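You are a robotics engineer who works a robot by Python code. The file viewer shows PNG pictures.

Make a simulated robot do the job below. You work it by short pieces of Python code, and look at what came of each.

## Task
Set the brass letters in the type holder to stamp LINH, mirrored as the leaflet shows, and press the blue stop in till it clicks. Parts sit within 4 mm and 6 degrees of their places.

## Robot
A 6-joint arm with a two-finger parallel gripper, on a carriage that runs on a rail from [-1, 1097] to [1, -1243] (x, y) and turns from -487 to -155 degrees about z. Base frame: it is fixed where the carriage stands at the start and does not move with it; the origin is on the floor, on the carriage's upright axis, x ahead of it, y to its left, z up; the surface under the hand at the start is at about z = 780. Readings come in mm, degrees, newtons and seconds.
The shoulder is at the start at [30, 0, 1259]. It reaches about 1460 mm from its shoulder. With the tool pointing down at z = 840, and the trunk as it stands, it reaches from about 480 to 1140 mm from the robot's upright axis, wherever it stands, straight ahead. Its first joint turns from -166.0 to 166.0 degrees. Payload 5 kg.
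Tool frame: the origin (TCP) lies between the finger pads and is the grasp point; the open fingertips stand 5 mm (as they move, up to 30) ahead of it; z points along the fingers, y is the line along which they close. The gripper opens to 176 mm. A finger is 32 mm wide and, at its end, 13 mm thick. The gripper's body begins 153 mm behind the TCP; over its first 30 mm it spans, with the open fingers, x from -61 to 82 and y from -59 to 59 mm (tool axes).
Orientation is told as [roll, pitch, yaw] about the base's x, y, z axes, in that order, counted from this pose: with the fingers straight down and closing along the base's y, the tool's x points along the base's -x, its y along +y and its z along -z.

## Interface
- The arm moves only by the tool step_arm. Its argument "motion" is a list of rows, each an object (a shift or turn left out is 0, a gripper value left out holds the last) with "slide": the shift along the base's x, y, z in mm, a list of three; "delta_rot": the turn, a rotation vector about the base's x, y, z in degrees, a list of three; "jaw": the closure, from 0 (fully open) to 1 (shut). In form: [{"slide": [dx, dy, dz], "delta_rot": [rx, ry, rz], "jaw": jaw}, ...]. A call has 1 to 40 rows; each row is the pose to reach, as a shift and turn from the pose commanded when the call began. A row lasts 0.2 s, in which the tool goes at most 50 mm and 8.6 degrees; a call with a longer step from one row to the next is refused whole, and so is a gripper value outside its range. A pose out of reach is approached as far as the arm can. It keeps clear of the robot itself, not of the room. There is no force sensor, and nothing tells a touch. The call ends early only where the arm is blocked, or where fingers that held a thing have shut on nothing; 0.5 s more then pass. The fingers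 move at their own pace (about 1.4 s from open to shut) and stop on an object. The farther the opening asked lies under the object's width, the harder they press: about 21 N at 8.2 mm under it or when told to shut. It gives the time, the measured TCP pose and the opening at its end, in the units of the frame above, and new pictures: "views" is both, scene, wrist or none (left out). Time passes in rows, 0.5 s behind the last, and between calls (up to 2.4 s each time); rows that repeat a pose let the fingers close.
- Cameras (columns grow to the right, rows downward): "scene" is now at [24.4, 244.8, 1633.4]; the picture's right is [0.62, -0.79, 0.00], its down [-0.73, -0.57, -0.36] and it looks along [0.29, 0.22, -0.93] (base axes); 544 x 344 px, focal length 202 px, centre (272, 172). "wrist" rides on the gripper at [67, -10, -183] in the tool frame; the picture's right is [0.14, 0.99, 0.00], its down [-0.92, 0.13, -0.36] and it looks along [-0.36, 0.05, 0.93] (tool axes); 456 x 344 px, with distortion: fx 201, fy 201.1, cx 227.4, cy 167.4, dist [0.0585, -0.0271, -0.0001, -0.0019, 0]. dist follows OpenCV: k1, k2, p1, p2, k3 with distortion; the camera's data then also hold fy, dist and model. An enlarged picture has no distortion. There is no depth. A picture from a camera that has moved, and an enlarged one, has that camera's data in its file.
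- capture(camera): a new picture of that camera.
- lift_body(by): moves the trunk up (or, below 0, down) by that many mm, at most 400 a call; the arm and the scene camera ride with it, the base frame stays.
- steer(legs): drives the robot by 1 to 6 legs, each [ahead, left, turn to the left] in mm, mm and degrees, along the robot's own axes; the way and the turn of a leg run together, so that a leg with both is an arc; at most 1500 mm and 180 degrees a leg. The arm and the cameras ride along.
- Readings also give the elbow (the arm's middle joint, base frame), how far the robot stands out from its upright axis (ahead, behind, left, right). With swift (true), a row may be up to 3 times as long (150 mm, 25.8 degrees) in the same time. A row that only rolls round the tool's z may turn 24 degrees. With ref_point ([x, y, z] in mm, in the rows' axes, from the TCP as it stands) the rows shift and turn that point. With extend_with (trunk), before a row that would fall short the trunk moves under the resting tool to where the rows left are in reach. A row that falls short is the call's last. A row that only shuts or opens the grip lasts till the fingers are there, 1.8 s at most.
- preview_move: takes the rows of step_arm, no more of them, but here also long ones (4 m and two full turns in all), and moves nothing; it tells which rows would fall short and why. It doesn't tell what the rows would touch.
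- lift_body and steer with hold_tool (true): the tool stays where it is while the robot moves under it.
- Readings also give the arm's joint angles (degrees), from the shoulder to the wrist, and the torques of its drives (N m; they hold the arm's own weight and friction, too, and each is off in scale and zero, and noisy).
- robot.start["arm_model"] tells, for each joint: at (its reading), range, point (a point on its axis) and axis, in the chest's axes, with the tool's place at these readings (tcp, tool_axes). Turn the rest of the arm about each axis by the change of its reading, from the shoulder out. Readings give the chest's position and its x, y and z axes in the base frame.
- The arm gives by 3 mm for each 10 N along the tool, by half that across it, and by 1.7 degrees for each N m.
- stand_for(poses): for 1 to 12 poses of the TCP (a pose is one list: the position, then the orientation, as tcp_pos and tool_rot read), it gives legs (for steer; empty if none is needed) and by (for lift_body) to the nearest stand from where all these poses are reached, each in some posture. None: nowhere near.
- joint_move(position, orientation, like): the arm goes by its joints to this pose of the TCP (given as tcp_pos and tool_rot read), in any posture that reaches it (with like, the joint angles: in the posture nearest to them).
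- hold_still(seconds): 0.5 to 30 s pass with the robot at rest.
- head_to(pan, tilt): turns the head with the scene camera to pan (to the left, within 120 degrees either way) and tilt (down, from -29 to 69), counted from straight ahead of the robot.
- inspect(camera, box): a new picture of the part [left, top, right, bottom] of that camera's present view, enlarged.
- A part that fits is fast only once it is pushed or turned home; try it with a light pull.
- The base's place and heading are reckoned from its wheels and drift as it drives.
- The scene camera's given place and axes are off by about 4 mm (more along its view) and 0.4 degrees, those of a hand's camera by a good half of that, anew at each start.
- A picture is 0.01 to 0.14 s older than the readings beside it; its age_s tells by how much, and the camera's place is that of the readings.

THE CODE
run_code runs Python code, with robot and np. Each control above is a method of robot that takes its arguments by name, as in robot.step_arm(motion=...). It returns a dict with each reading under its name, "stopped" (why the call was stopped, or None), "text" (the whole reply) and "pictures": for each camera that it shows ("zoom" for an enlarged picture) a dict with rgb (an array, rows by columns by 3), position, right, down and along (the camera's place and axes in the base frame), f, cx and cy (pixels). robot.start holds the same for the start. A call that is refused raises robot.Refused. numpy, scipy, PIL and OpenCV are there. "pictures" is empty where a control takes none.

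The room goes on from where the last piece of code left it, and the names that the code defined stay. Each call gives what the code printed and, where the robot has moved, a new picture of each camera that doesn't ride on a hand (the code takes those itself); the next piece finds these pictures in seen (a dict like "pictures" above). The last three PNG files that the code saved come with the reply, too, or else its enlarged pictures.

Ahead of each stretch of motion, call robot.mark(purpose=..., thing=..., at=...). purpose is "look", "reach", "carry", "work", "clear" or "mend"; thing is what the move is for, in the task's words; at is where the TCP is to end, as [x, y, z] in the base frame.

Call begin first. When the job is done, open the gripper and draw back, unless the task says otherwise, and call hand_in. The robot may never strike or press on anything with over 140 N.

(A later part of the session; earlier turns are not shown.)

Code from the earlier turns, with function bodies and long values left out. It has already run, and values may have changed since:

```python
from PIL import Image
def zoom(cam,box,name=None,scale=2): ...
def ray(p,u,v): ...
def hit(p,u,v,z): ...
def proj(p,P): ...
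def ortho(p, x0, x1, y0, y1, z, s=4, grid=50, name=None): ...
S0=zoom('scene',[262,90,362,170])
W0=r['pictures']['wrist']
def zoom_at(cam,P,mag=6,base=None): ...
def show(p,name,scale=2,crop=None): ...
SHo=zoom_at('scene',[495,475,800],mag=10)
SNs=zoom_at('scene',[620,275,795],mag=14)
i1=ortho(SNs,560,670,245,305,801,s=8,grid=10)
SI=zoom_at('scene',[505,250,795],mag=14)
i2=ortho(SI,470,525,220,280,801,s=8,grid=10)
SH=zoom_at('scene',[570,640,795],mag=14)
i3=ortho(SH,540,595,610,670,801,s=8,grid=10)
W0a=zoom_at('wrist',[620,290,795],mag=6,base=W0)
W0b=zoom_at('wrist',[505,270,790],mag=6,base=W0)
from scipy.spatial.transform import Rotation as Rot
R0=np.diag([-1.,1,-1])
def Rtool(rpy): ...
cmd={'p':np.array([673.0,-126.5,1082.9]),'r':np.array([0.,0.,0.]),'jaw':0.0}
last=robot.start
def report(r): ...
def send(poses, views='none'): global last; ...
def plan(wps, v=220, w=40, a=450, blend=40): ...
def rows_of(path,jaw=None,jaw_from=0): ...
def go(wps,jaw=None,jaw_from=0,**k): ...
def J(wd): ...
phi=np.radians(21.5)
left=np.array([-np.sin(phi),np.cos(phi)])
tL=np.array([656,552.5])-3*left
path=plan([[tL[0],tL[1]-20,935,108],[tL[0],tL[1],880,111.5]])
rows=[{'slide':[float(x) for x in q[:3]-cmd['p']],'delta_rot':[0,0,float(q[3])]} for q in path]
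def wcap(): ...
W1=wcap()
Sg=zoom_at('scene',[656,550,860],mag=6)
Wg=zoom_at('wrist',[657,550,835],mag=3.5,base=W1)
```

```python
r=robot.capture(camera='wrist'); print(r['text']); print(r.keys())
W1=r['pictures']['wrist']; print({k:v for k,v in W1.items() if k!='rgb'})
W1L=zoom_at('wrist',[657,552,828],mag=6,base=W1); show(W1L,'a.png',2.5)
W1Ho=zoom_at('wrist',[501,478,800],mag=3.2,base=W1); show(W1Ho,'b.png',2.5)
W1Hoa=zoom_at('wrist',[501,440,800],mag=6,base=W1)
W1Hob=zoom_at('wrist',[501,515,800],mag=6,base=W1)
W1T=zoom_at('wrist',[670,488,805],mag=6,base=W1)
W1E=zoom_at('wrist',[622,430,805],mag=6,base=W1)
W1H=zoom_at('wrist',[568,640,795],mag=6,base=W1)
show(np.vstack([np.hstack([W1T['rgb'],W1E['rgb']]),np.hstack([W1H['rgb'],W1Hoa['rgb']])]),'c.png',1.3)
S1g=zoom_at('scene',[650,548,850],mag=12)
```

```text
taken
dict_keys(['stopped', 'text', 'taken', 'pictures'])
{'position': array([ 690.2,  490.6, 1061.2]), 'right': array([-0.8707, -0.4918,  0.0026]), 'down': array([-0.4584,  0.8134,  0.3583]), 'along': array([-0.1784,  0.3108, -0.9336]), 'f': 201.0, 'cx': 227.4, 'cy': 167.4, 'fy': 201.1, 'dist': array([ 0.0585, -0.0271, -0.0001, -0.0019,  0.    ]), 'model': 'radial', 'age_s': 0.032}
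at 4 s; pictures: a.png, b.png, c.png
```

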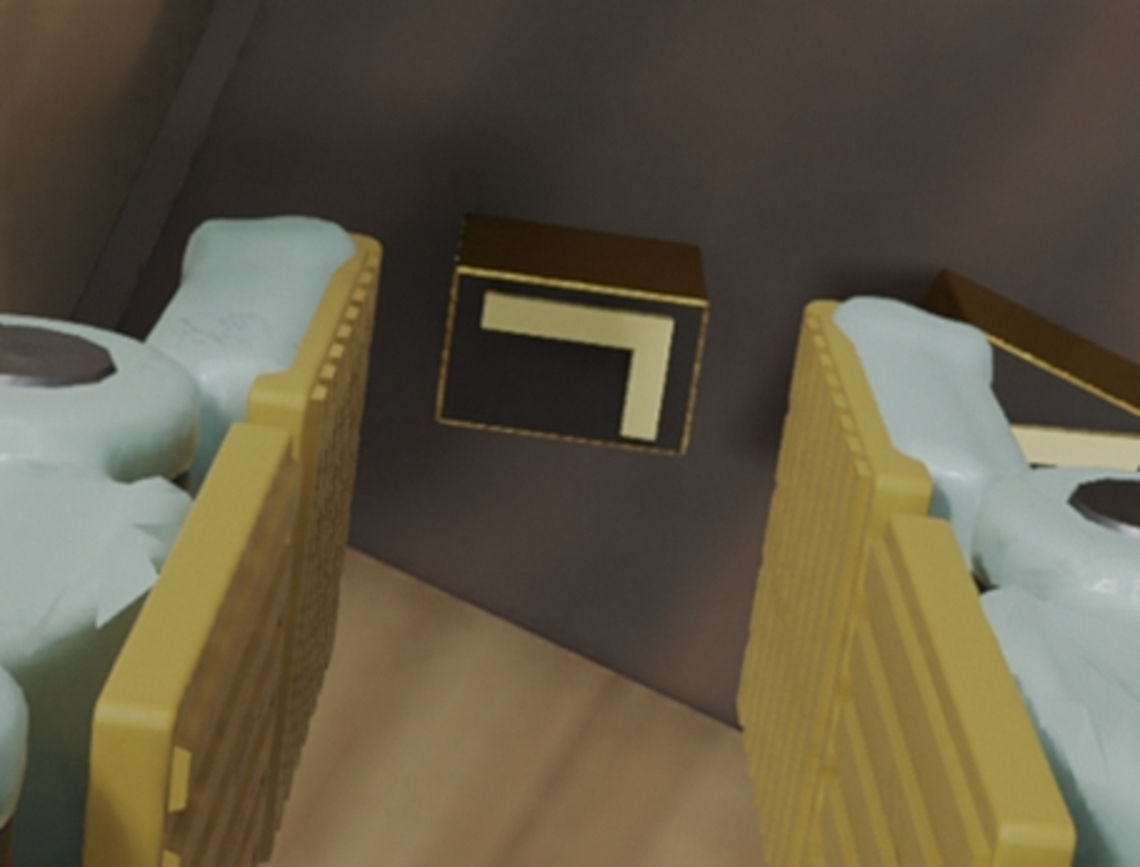

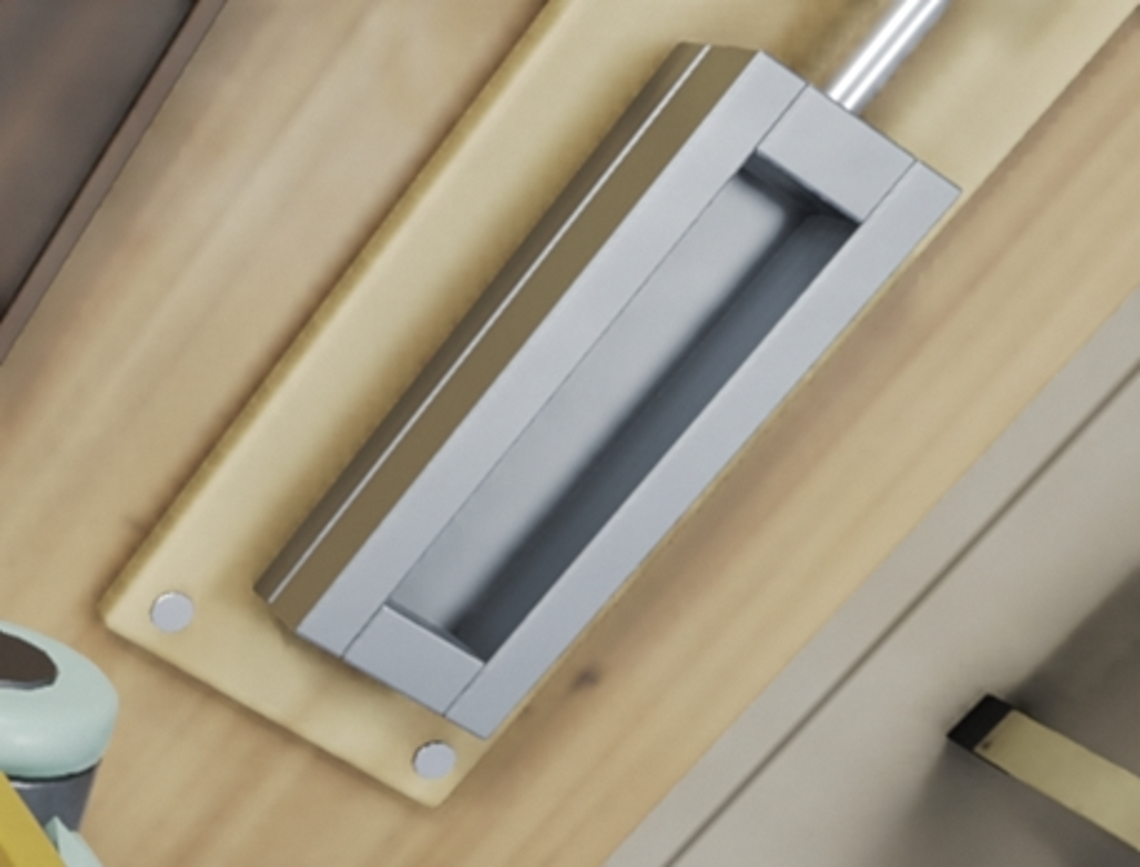

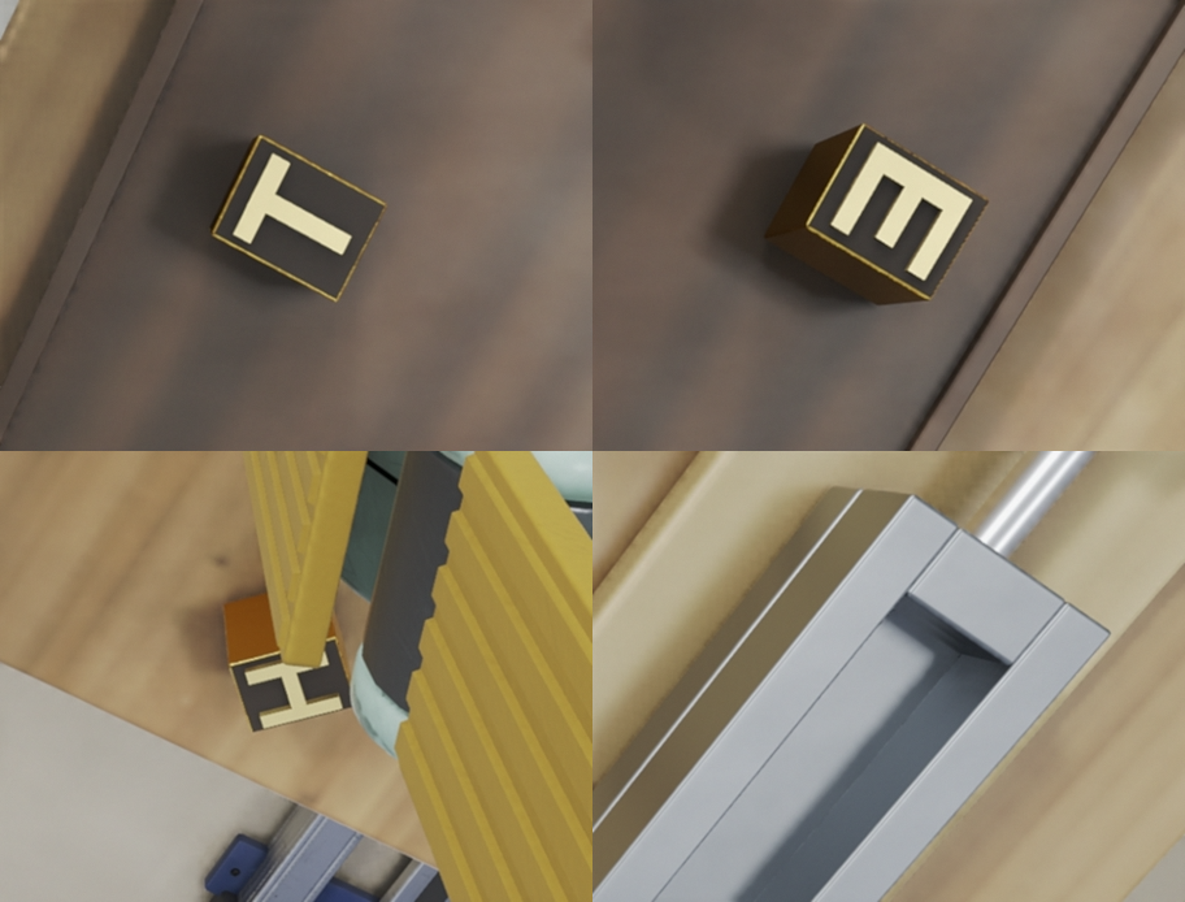

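```python
def tri(rays):
    A=np.zeros((3,3));b=np.zeros(3)
    for o,d in rays:
        d=d/np.linalg.norm(d);M=np.eye(3)-np.outer(d,d);A+=M;b+=M@o
    P=np.linalg.solve(A,b)
    return P,[round(float(np.linalg.norm(np.cross(P-o,d/np.linalg.norm(d)))),2) for o,d in rays]
C=S0['position']
for pic,uv,P in [(W1Ho,(760,50),(523,419,804)),(W1Ho,(962,189),(480.2,418.8,804)),(W1Ho,(486,739),(480,530.3,804)),(W1Ho,(297,633),(523,530.3,804)),
   (W1L,(458,268),(668.8,550,809)),(W1L,(709,301),(648.3,542.2,809)),(W1L,(686,455),(643.2,555,809)),(W1L,(437,422),(663.7,563.2,809))]:
    X,e=tri([(C,np.array(P)-C),(pic['position'],ray(pic,uv[0]/2.5,uv[1]/2.5))]); print(X.round(1),e,hit(pic,uv[0]/2.5,uv[1]/2.5,X[2]).round(1))
def intool(p,res=None):
    res=res or last; R=Rtool(res['tool_rot']);t=np.array(res['tcp_pos'])
    q=dict(p); q['position']=R.T@(p['position']-t)
    for k in('right','down','along'): q[k]=R.T@p[k]
    return q
T=intool(W1L); print({k:v for k,v in T.items() if k!='rgb'})
T0=intool(W0,robot.start); print({k:v for k,v in T0.items() if k!='rgb'})
def hity(p,u,v,y):
    d=ray(p,u,v); return p['position']+d*(y-p['position'][1])/d[1]
for z in (15,20,25,30):
    print(z,[hit(T,u/2.5,v/2.5,z).round(1) for u,v in [(382,242),(806,303),(739,705),(330,660)]])
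show(S1g,'a.png')
Ts=intool(S1g)
```

```text
[522.2 418.7 805.4] [0.03, 0.03] [522.2 418.7 805.4]
[479.6 418.5 805.1] [0.03, 0.03] [479.6 418.5 805.1]
[479.5 529.5 804.9] [0.42, 0.42] [479.6 529.1 804.9]
[522.1 529.5 805.5] [0.28, 0.28] [522.2 529.2 805.5]
[669.5 549.8 808.1] [0.56, 0.56] [669.6 549.2 808.1]
[649.3 541.9 807.7] [0.7, 0.7] [649.4 541.2 807.7]
[644.1 554.8 807.7] [0.64, 0.64] [644.2 554.1 807.7]
[664.5 562.9 807.8] [0.71, 0.71] [664.6 562.2 807.8]
{'position': array([  67.09344608,   -9.00716565, -183.25206809]), 'right': array([1.35023758e-01, 9.90838569e-01, 7.19343833e-05]), 'down': array([-0.92272441,  0.12579878, -0.36453166]), 'along': array([-0.36124628,  0.0492148 ,  0.93118805]), 'f': 1209.2, 'cx': 237.3, 'cy': 264.6, 'age_s': 0.032}
{'position': array([  69.31632294,   -9.58376756, -181.19629901]), 'right': array([0.13910101, 0.99029929, 0.00127118]), 'down': array([-0.92276783,  0.13003338, -0.36278469]), 'along': array([-0.3594268 ,  0.04927367,  0.93186152]), 'f': 201.0, 'cx': 227.4, 'cy': 167.4, 'fy': 201.1, 'dist': array([ 0.0585, -0.0271, -0.0001, -0.0019,  0.    ]), 'model': 'radial', 'age_s': 0.047}
15 [array([ 18.1, -16.6,  15. ]), array([17.8, 12.2, 15. ]), array([-11.7,  12.1,  15. ]), array([-12.2, -16.9,  15. ])]
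20 [array([ 16.9, -16.8,  20. ]), array([16.5, 12.7, 20. ]), array([-13.7,  12.7,  20. ]), array([-14.2, -17.1,  20. ])]
25 [array([ 15.6, -17. ,  25. ]), array([15.3, 13.2, 25. ]), array([-15.7,  13.2,  25. ]), array([-16.2, -17.3,  25. ])]
30 [array([ 14.4, -17.1,  30. ]), array([14.1, 13.8, 30. ]), array([-17.7,  13.7,  30. ]), array([-18.2, -17.5,  30. ])]
at 4 s; pictures: a.png
```

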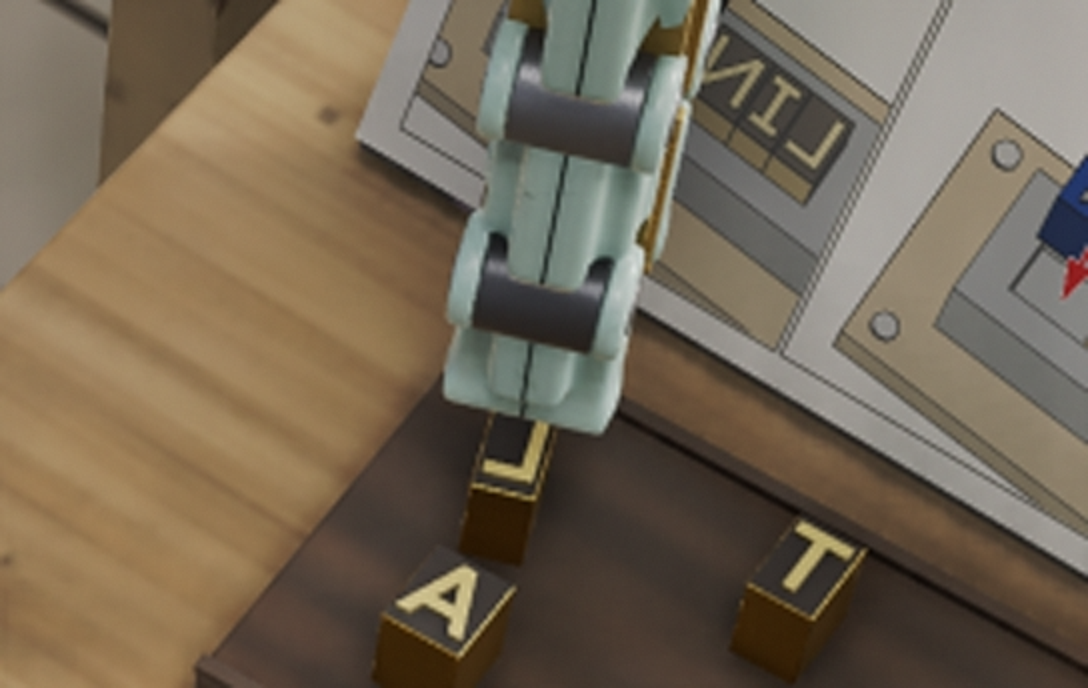

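```python
CT=np.array([67.3,-9.8,-183.0])
def axes(p):
    M=np.stack([p['right'],p['down'],p['along']],1); U,_,Vt=np.linalg.svd(M); return U@Vt
RCT=R0.T@axes(W0)   # camera axes in tool frame
def toolpose(p):
    R=axes(p)@RCT.T; t=p['position']-R@CT
    return t,R
def tp(p):
    t,R=toolpose(p); return t.round(2),Rot.from_matrix(R@R0.T).as_euler('xyz',degrees=True).round(2)
def intool(p,w=None):
    t,R=toolpose(w or p); q=dict(p); q['position']=R.T@(p['position']-t)
    for k in('right','down','along'): q[k]=R.T@p[k]
    return q
print(tp(W0),tp(W1))
T=intool(W1L)
for z in (25,30):
    print(z,[hit(T,u/2.5,v/2.5,z).round(1) for u,v in [(382,242),(806,303),(739,705),(330,660),(992,350),(186,250)]])
Ts=intool(S1g,W1)
for y in (24,26,28): print(y,[hity(Ts,u/2,v/2,y).round(1) for u,v in [(523,418),(444,398),(608,432)]])
def torth(p,z,name=None,x0=-30,x1=30,y0=-40,y1=40,s=14): return ortho(intool(p),x0,x1,y0,y1,z,s=s,grid=5,name=name)
torth(W1L,29.5,'a.png')
ortho(W1L,610,690,515,585,807.8,s=12,grid=10,name='b.png');
```

```text
(array([ 671.3, -126.6, 1081.2]), array([0., 0., 0.])) (array([656.44, 548.94, 877.98]), array([8.0000e-02, 2.0000e-01, 1.1147e+02]))
25 [array([ 16.6, -17.5,  25. ]), array([16.4, 12.7, 25. ]), array([-14.5,  12.8,  25. ]), array([-15.1, -17.7,  25. ]), array([14.9, 26.3, 25. ]), array([ 14.1, -31. ,  25. ])]
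30 [array([ 15.4, -17.7,  30. ]), array([15.2, 13.2, 30. ]), array([-16.4,  13.3,  30. ]), array([-17.1, -17.9,  30. ]), array([13.6, 27.2, 30. ]), array([ 12.9, -31.5,  30. ])]
24 [array([-1.4, 24. , 29.7]), array([-17.8,  24. ,  29.3]), array([15.9, 24. , 28. ])]
26 [array([-1.2, 26. , 27.4]), array([-17.6,  26. ,  26.9]), array([16. , 26. , 25.7])]
28 [array([-1.1, 28. , 25. ]), array([-17.4,  28. ,  24.6]), array([16.1, 28. , 23.4])]
at 4 s; pictures: a.png, b.png
```

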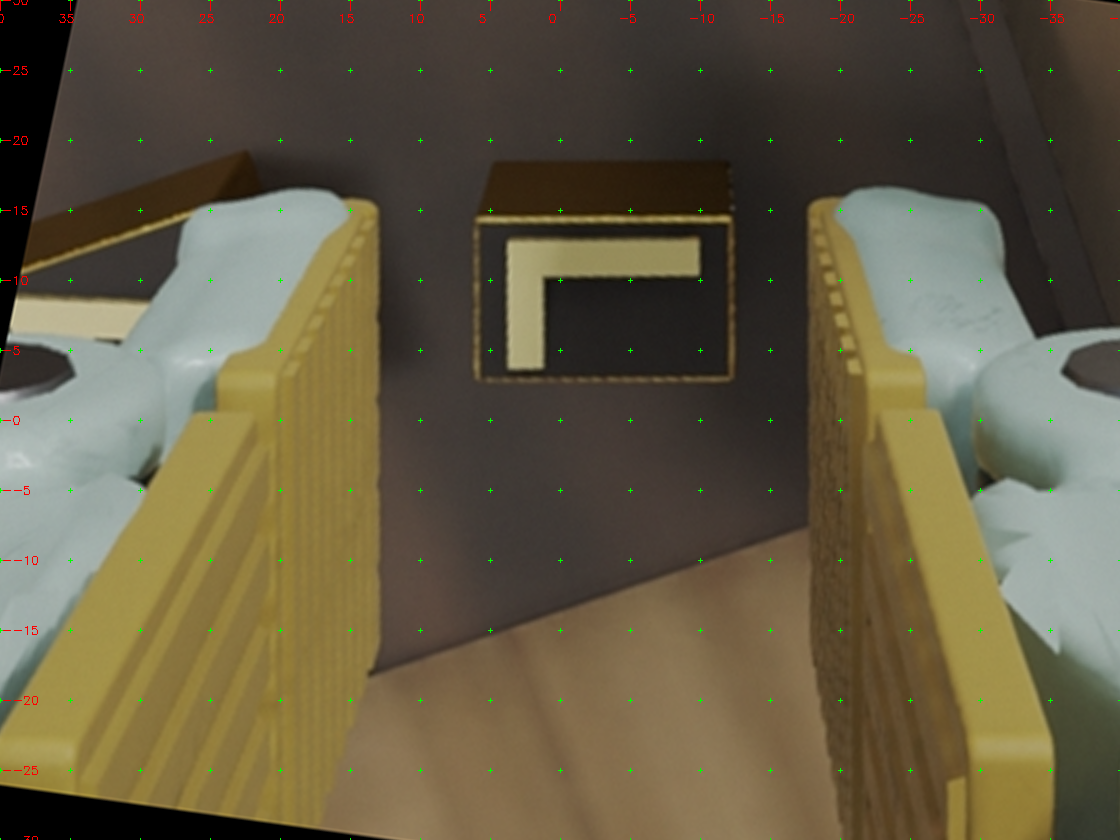

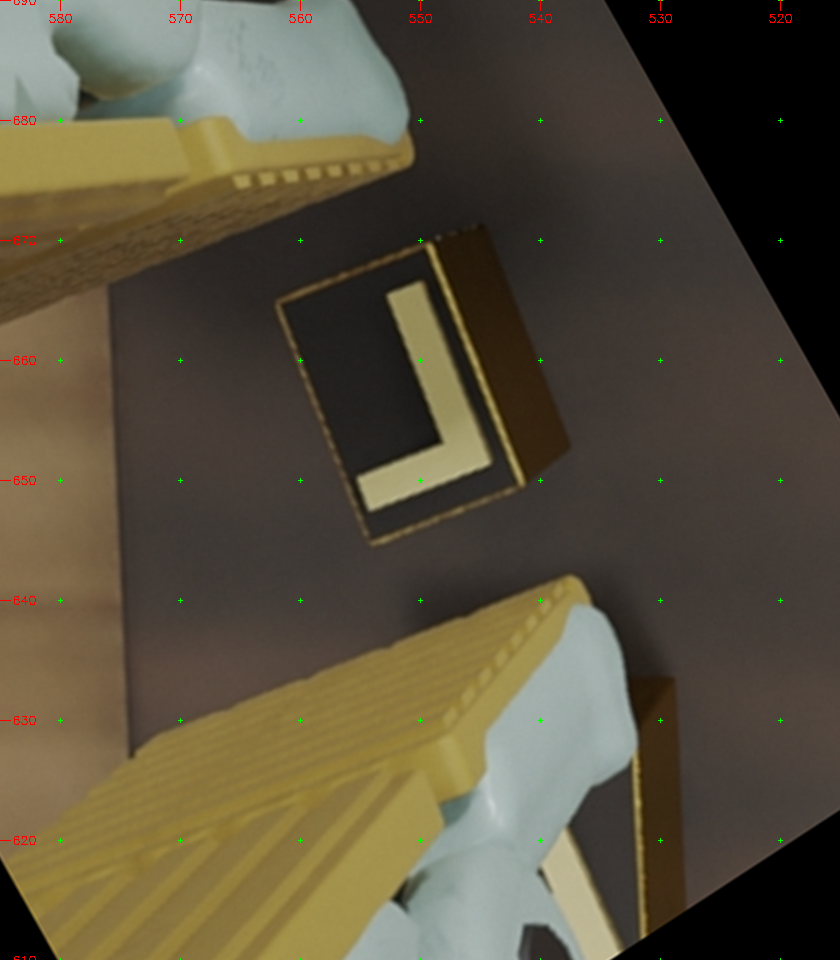

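```python
GT=np.array([-0.6,-2.35,29.3])
def gpose(p):
    t,R=toolpose(p); return t+R@GT,R
def yaw_of(R): return Rot.from_matrix(R@R0.T).as_euler('xyz',degrees=True)[2]
def Rz(a): return Rot.from_euler('z',a,degrees=True).as_matrix()
def dirs(phi): 
    a=np.radians(phi); return np.array([np.cos(a),np.sin(a),0]),np.array([-np.sin(a),np.cos(a),0])
hist=[]
def wcap():
    p=robot.capture(camera='wrist')['pictures']['wrist']
    g,R=gpose(p); hist.append((cmd['p'].copy(),cmd['r'].copy(),g,R,last))
    print('  G',g.round(2),'rpy',tp(p)[1].tolist(),'G-cmd',(g-cmd['p']).round(2))
    return p
W1=wcap()
g,R=gpose(W1)
up,lf=dirs(21.7)
Lc=np.array([656.95,551.7,807.8])
Gt=Lc-7.5*lf+0.4*up+np.array([0,0,4.5])
tgt=cmd['p']+Gt-g
print(tgt)
robot.mark(purpose='reach',thing='brass letter L',at=[float(tgt[0]),float(tgt[1]),float(tgt[2]-13)])
go([[*tgt,111.7]],jaw=J(26),v=60,a=150)
W2=wcap()
W2L=zoom_at('wrist',Lc-7*lf-8*up,mag=5,base=W2); show(W2L,'a.png',2.5)
torth(W2L,33.8,'b.png')
S2=zoom_at('scene',[645,548,810],mag=12); show(S2,'c.png')
```

```text
G [658.41 550.25 848.67] rpy [0.08, 0.2, 111.47] G-cmd [  1.31   0.54 -31.33]
[658.785324   544.33732091 843.62837215]
t 6.0 tcp [656.5, 544.5, 841.7] rot [0.1, 0.4, 111.7] w 25.6 stopped None
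  cmd [658.79 544.34 843.63] [  0.    0.  111.7] err [-2.29  0.16 -1.93]
  q [-41.1, 57.5, 0.0, 94.7, -0.5, 28.0, -70.0] tau [-1.4, -52.26, -3.86, -14.09, -0.08, 0.61, 0.07] chest [0.8, -1.6, 1260.2]
  G [659.17 545.66 812.99] rpy [0.04, 0.26, 111.54] G-cmd [  0.39   1.32 -30.63]
at 6 s; pictures: scene, a.png, b.png, c.png
```

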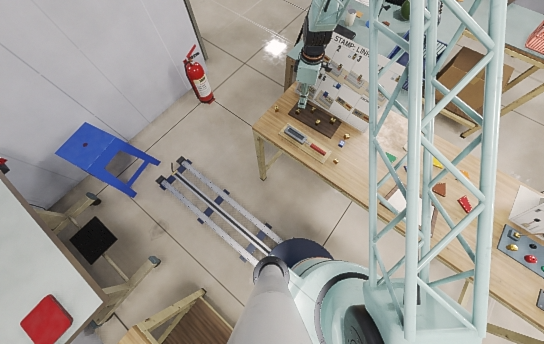

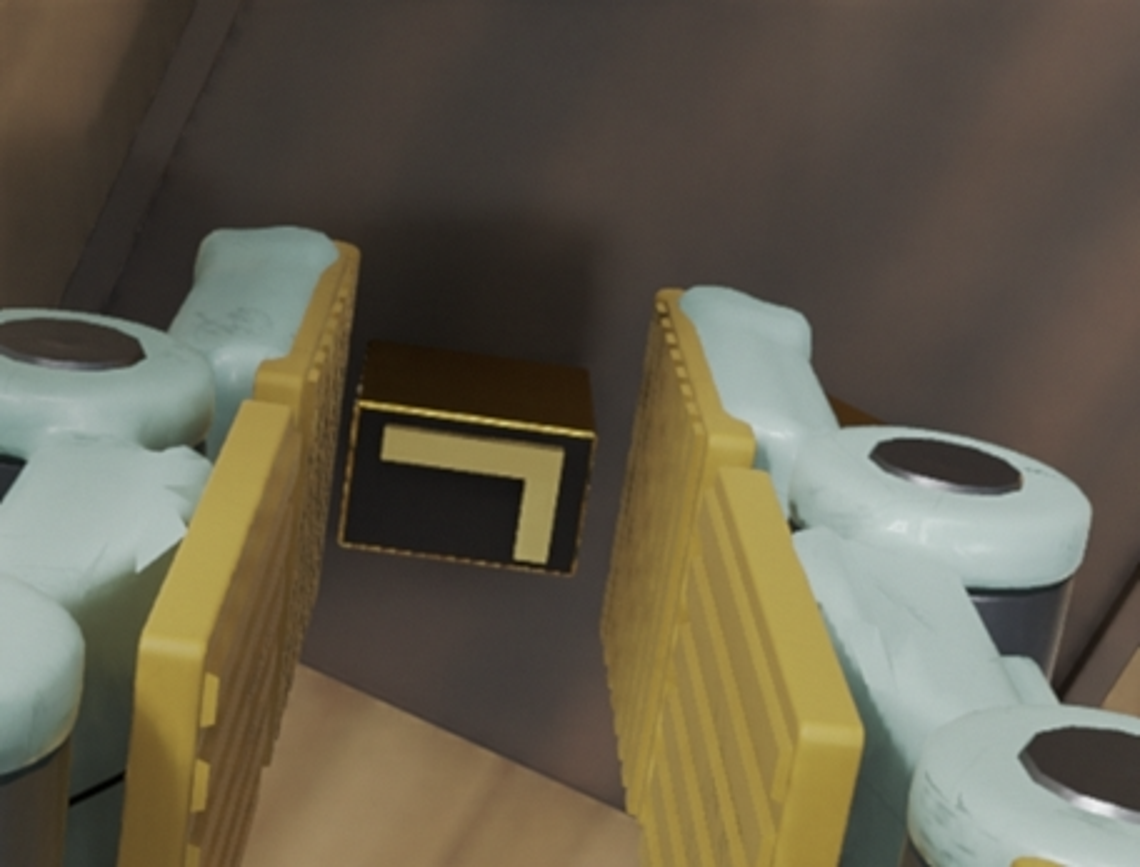

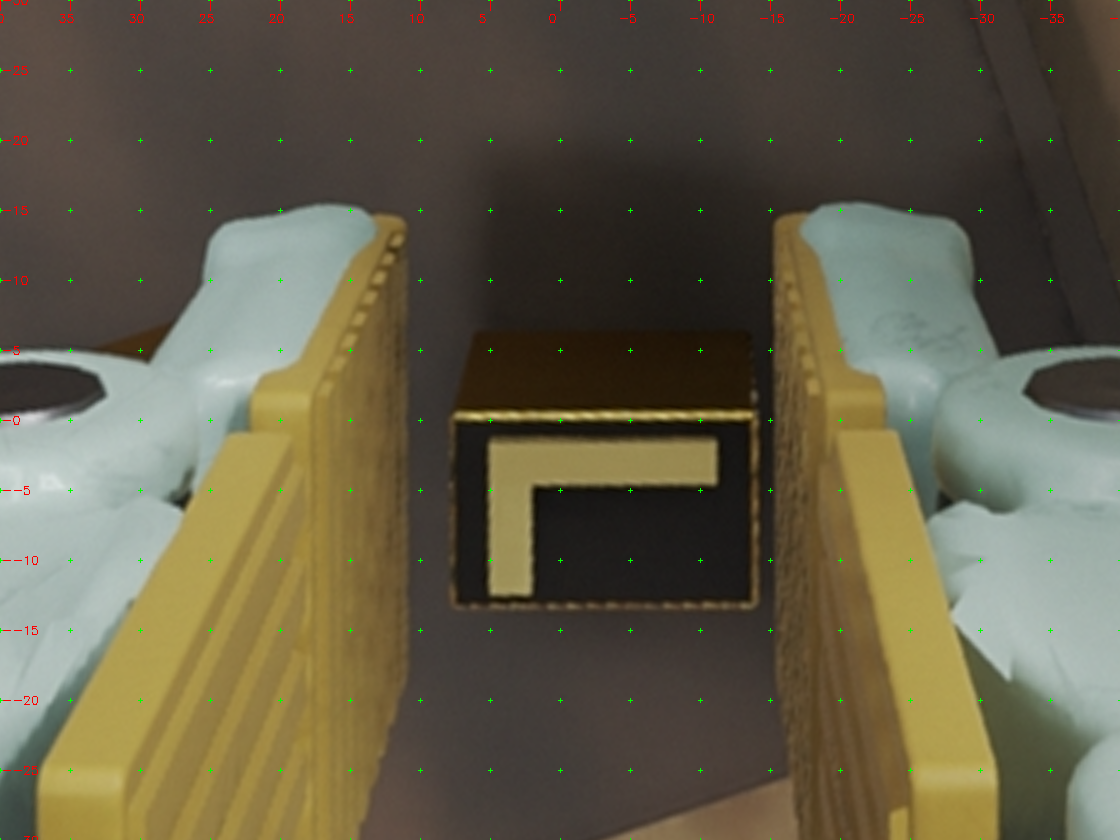

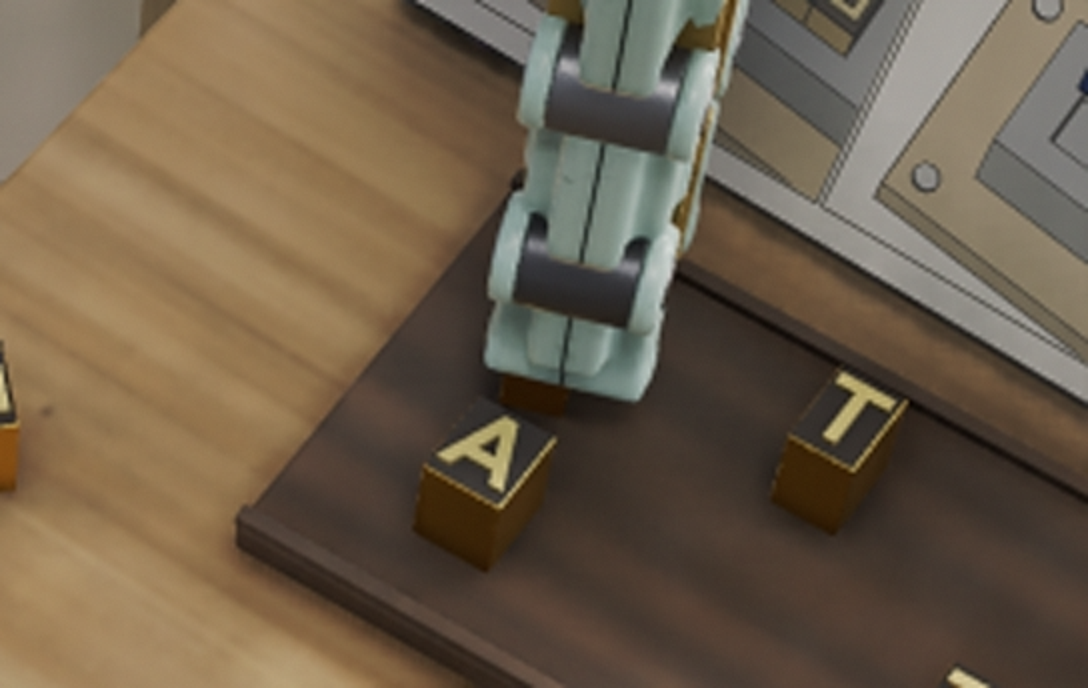

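```python
t,R=toolpose(W2); print(t+R@np.array([-6.4,-3.15,34.3]))
p0=cmd['p'].copy(); p1=p0+1.0*up+[0,0,-3]; p2=p0+1.0*up+[0,0,-13.6]
path=plan([[*p1,111.7],[*p2,111.7]],v=25,a=80,blend=2)
rows=rows_of(path)+[(p2,[0,0,111.7],J(16))]*2
send(rows)
W3=wcap()
def gz(W,mag=6,dz=0,dx=0):
    g,R=gpose(W); return zoom_at('wrist',g+R@np.array([dx,0,dz]),mag=mag,base=W)
W3L=gz(W3); show(W3L,'a.png',2.5)
torth(W3L,21,'b.png')
S3=zoom_at('scene',[645,548,810],mag=12); show(S3,'c.png')
```

```text
[657.79349587 551.32616367 807.966464  ]
t 8.1 tcp [657.4, 544.6, 831.2] rot [0.2, 0.4, 111.7] w 22.2 stopped None
  cmd [659.71 544.71 830.03] [  0.    0.  111.7] err [-2.31 -0.11  1.17]
  q [-41.0, 58.4, 0.0, 94.4, -0.5, 27.5, -70.1] tau [-0.74, -53.05, -3.58, -15.07, -0.11, 0.58, 0.19] chest [0.8, -1.5, 1260.2]
  G [658.06 544.49 800.83] rpy [0.09, 0.24, 111.52] G-cmd [ -1.65  -0.22 -29.2 ]
at 8 s; pictures: scene, a.png, b.png, c.png
```

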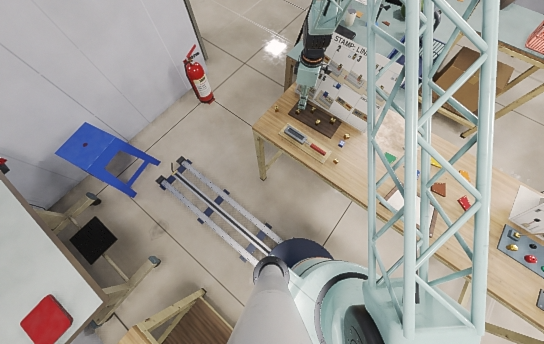

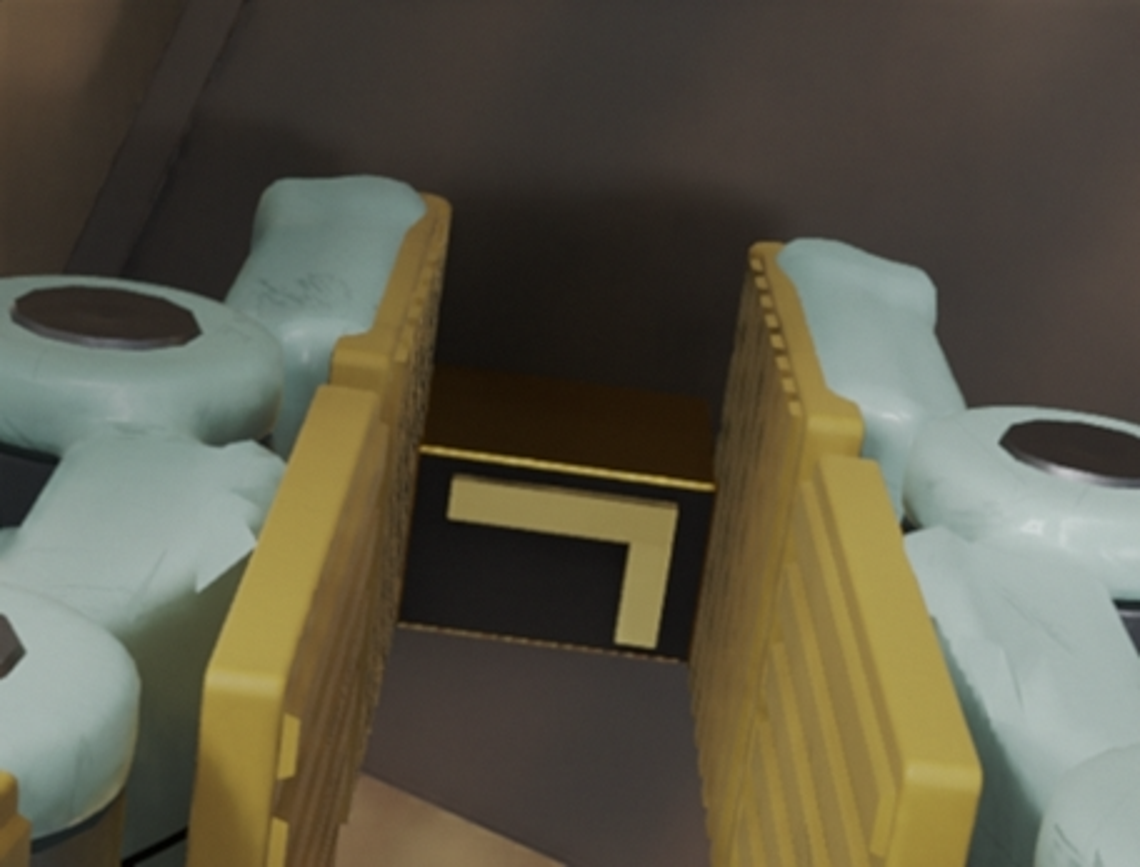

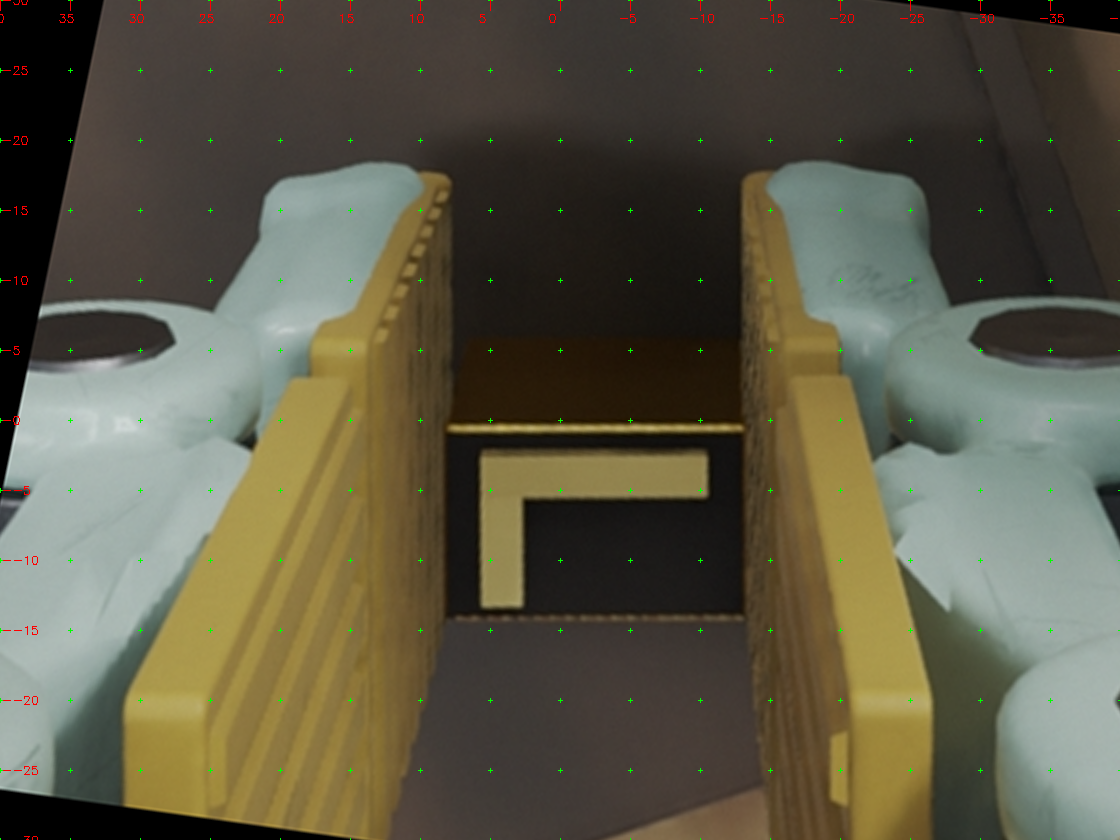

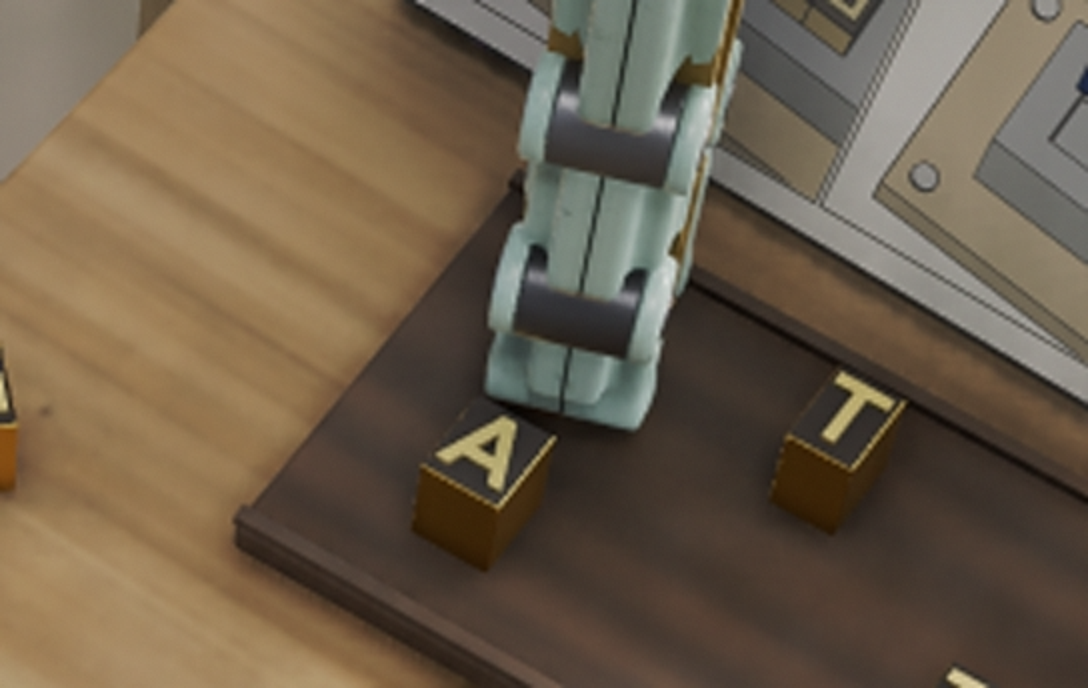

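```python
W3Ho=zoom_at('wrist',[501,478,800],mag=2.8,base=W3)
robot.mark(purpose='carry',thing='brass letter L',at=[499.5,430.7,838.5])
p=cmd['p']
go([[p[0],p[1],878,111.7],[499.55,430.7,878,90],[499.55,430.7,853,90]],v=140,a=250,blend=22)
W4=wcap(); show(W4,'a.png')
W4L=gz(W4,mag=5,dz=10); show(W4L,'b.png',2.5)
S4=zoom_at('scene',[495,445,810],mag=12); show(S4,'c.png')
```

```text
t 10.2 tcp [541.3, 461.6, 874.9] rot [-0.3, -0.2, 95.5] w 15.5 stopped stopped in row 9: the held thing left the tool; the commanded pose is now the measured one
  cmd [499.55 430.7  853.  ] [ 0.  0. 90.] err [41.75 30.9  21.9 ]
  q [-42.1, 49.0, 0.0, 115.9, -0.2, 14.6, -53.1] tau [0.08, -46.2, -2.99, -9.29, -0.12, 0.01, 0.13] chest [0.9, -1.3, 1260.1]
STOPPED t: 10.2
tcp_pos: [541.3, 461.6, 874.9]
tool_rot: [-0.3, -0.2, 95.5]
gripper_width: 15.5
joint angles: [-42.1, 49.0, 0.0, 115.9, -0.2, 14.6, -53.1]
joint torques: [0.08, -46.2, -2.99, -9.29, -0.12, 0.01, 0.13]
elbow: [418.2, 347.1, 1648.9]
joints allow a turn about the tool's z of: [220.0, -120.0]
trunk travel left (down, up): [-226.0, 124.0]
robot x, y, heading: [-3.5, -0.9, 0.1]
stands out: [608.0, 247.0, 1327.0, 1473.0]
chest position: [0.9, -1.3, 1260.1]
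chest axes: [[1.0, 0.0, -0.0001], [0.0, 1.0, -0.0002], [0.0001, 0.0002, 1.0]]
head pan, tilt: [38.0, 68.8]
stopped in row 9: the held thing left the tool; the commanded pose is now the measured one
  G [543.16 462.79 846.02] rpy [-0.4, -0.31, 95.31] G-cmd [43.61 32.09 -6.98]
at 10 s; pictures: scene, a.png, b.png, c.png
```

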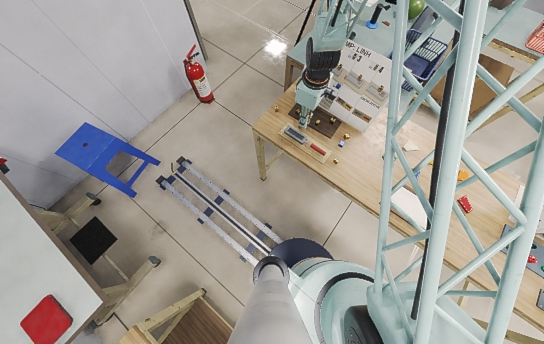

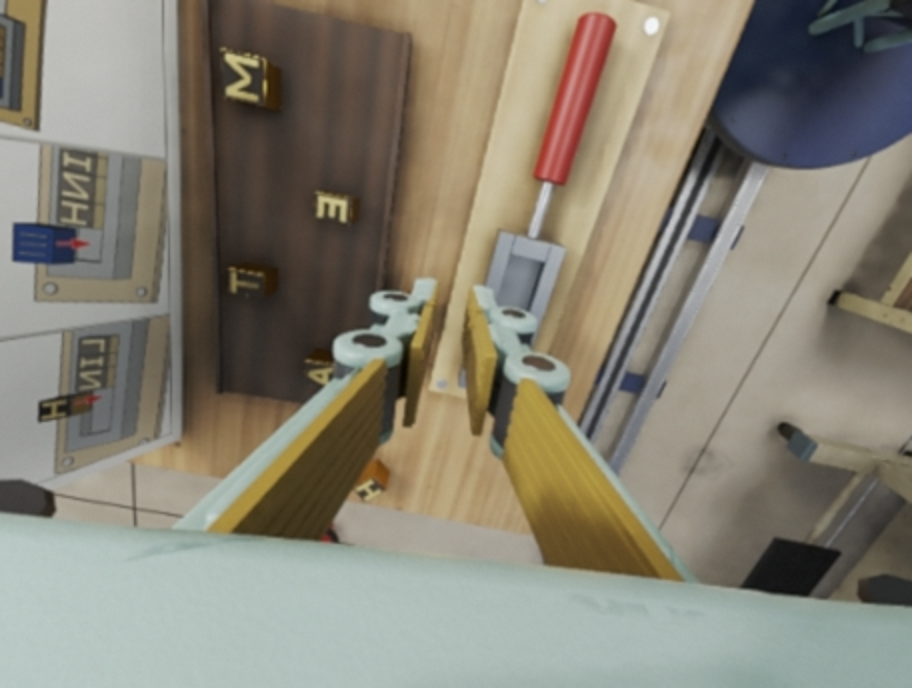

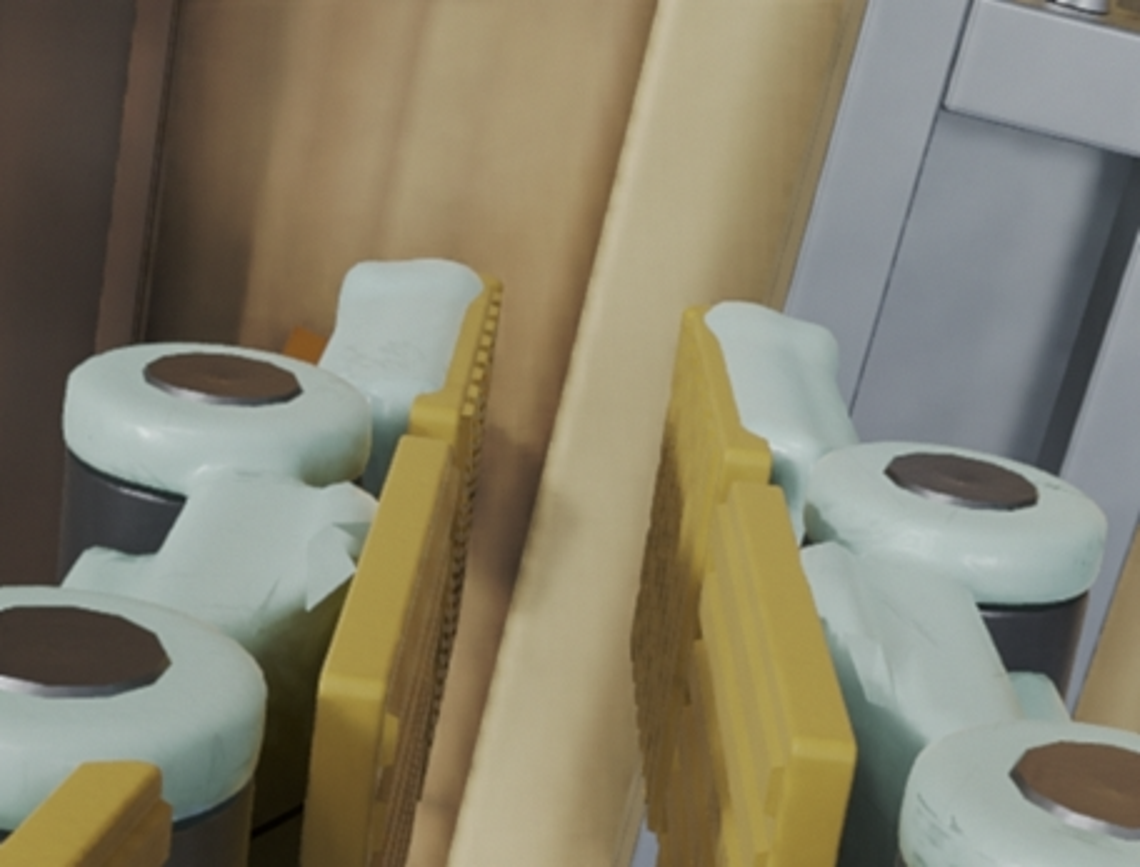

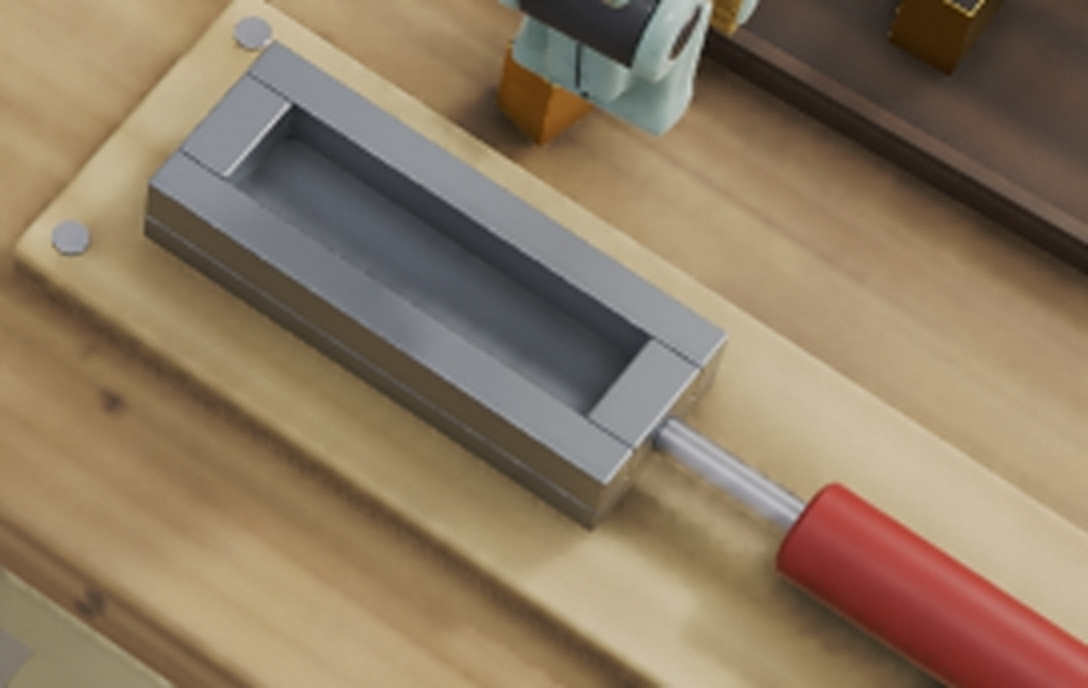

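```python
print(tp(W4))
S4b=zoom_at('scene',[555,490,800],mag=14); show(S4b,'a.png')
ortho(S4b,520,610,440,540,780,s=8,grid=10,name='b.png')
S4c=zoom_at('scene',[600,490,800],mag=6); show(S4c,'c.png')
print(hit(W4L,297/2.5,325/2.5,780),hit(W4L,327/2.5,337/2.5,780),hit(W4L,283/2.5,354/2.5,780))
W4Ho=zoom_at('wrist',[501,440,805],mag=6,base=W4)
W4E=zoom_at('wrist',[622,430,805],mag=6,base=W4)
W4T=zoom_at('wrist',[670,488,805],mag=6,base=W4)
W4M=zoom_at('wrist',[674,378,805],mag=6,base=W4)
W4H=zoom_at('wrist',[568,640,795],mag=6,base=W4)
```

```text
(array([540.69, 461.8 , 875.3 ]), array([-0.4 , -0.31, 95.31]))
[572.98401959 474.77849348 780.        ] [569.40023299 475.36543952 780.        ] [573.89749337 478.48852086 780.        ]
at 10 s; pictures: a.png, b.png, c.png
```

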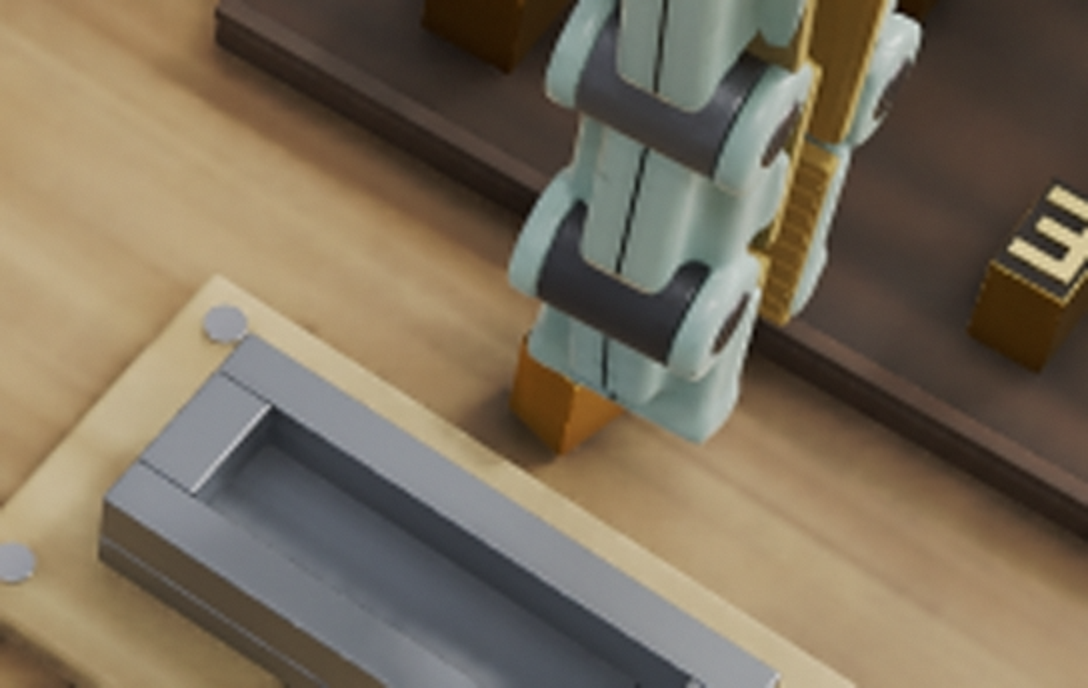

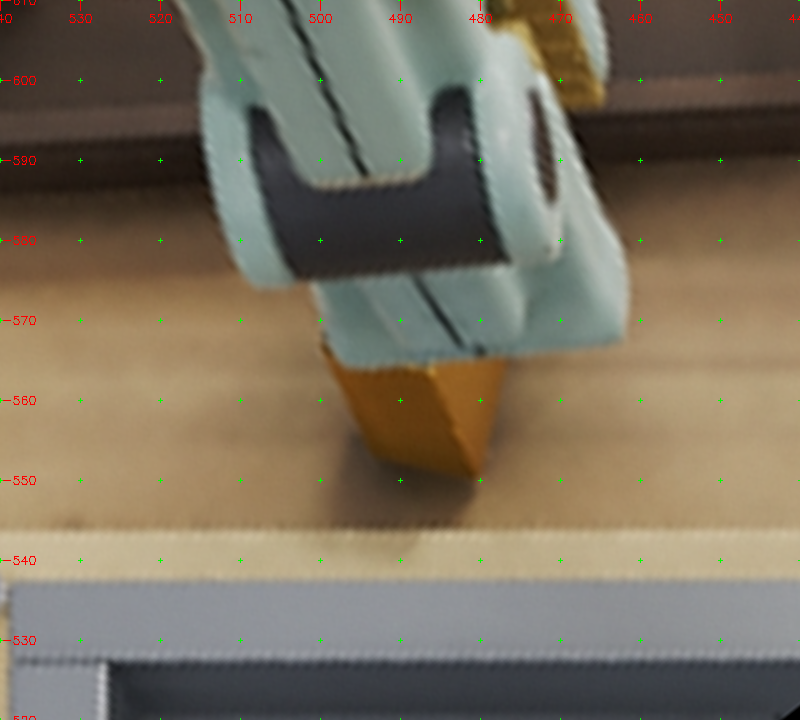

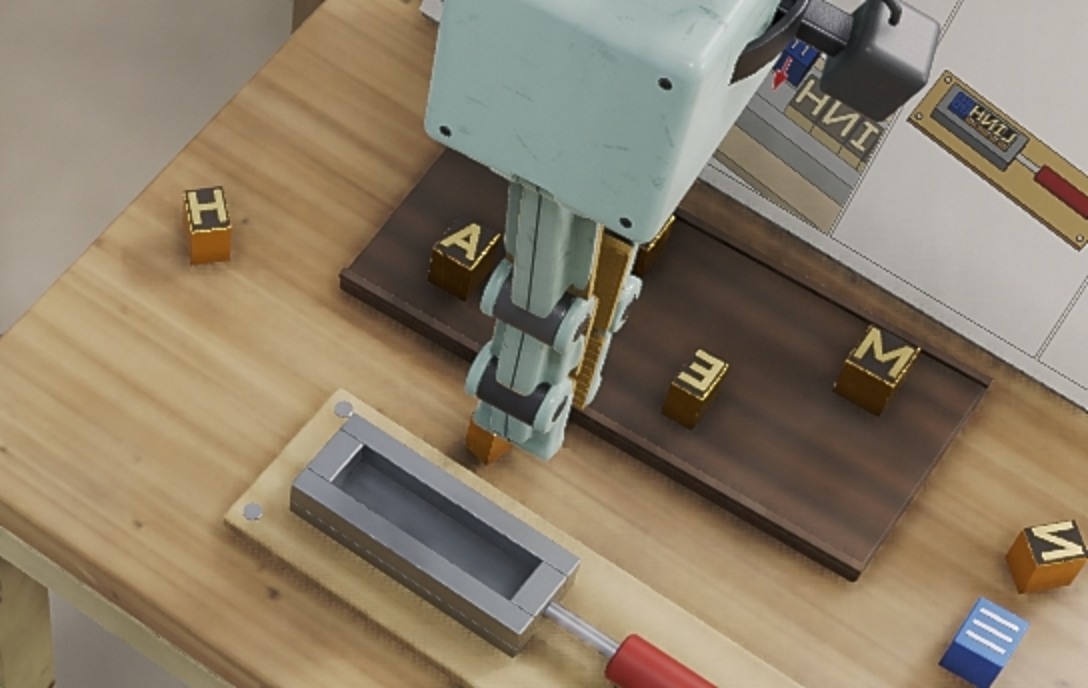

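```python
def gam(im,g=0.6): return (255*(im/255.)**g).astype(np.uint8)
Image.fromarray(gam(ortho(intool(W3L),-22,22,-20,16,21,s=24,grid=5))).save('a.png')
Image.fromarray(gam(ortho(intool(W1L),-26,20,-30,26,29.5,s=20,grid=5))).save('b.png')
W4g=gz(W4,mag=8)
Image.fromarray(gam(ortho(intool(W4g),-26,20,-25,20,29.5,s=20,grid=5),0.8)).save('c.png')
```

```text
at 10 s; pictures: a.png, b.png, c.png
```

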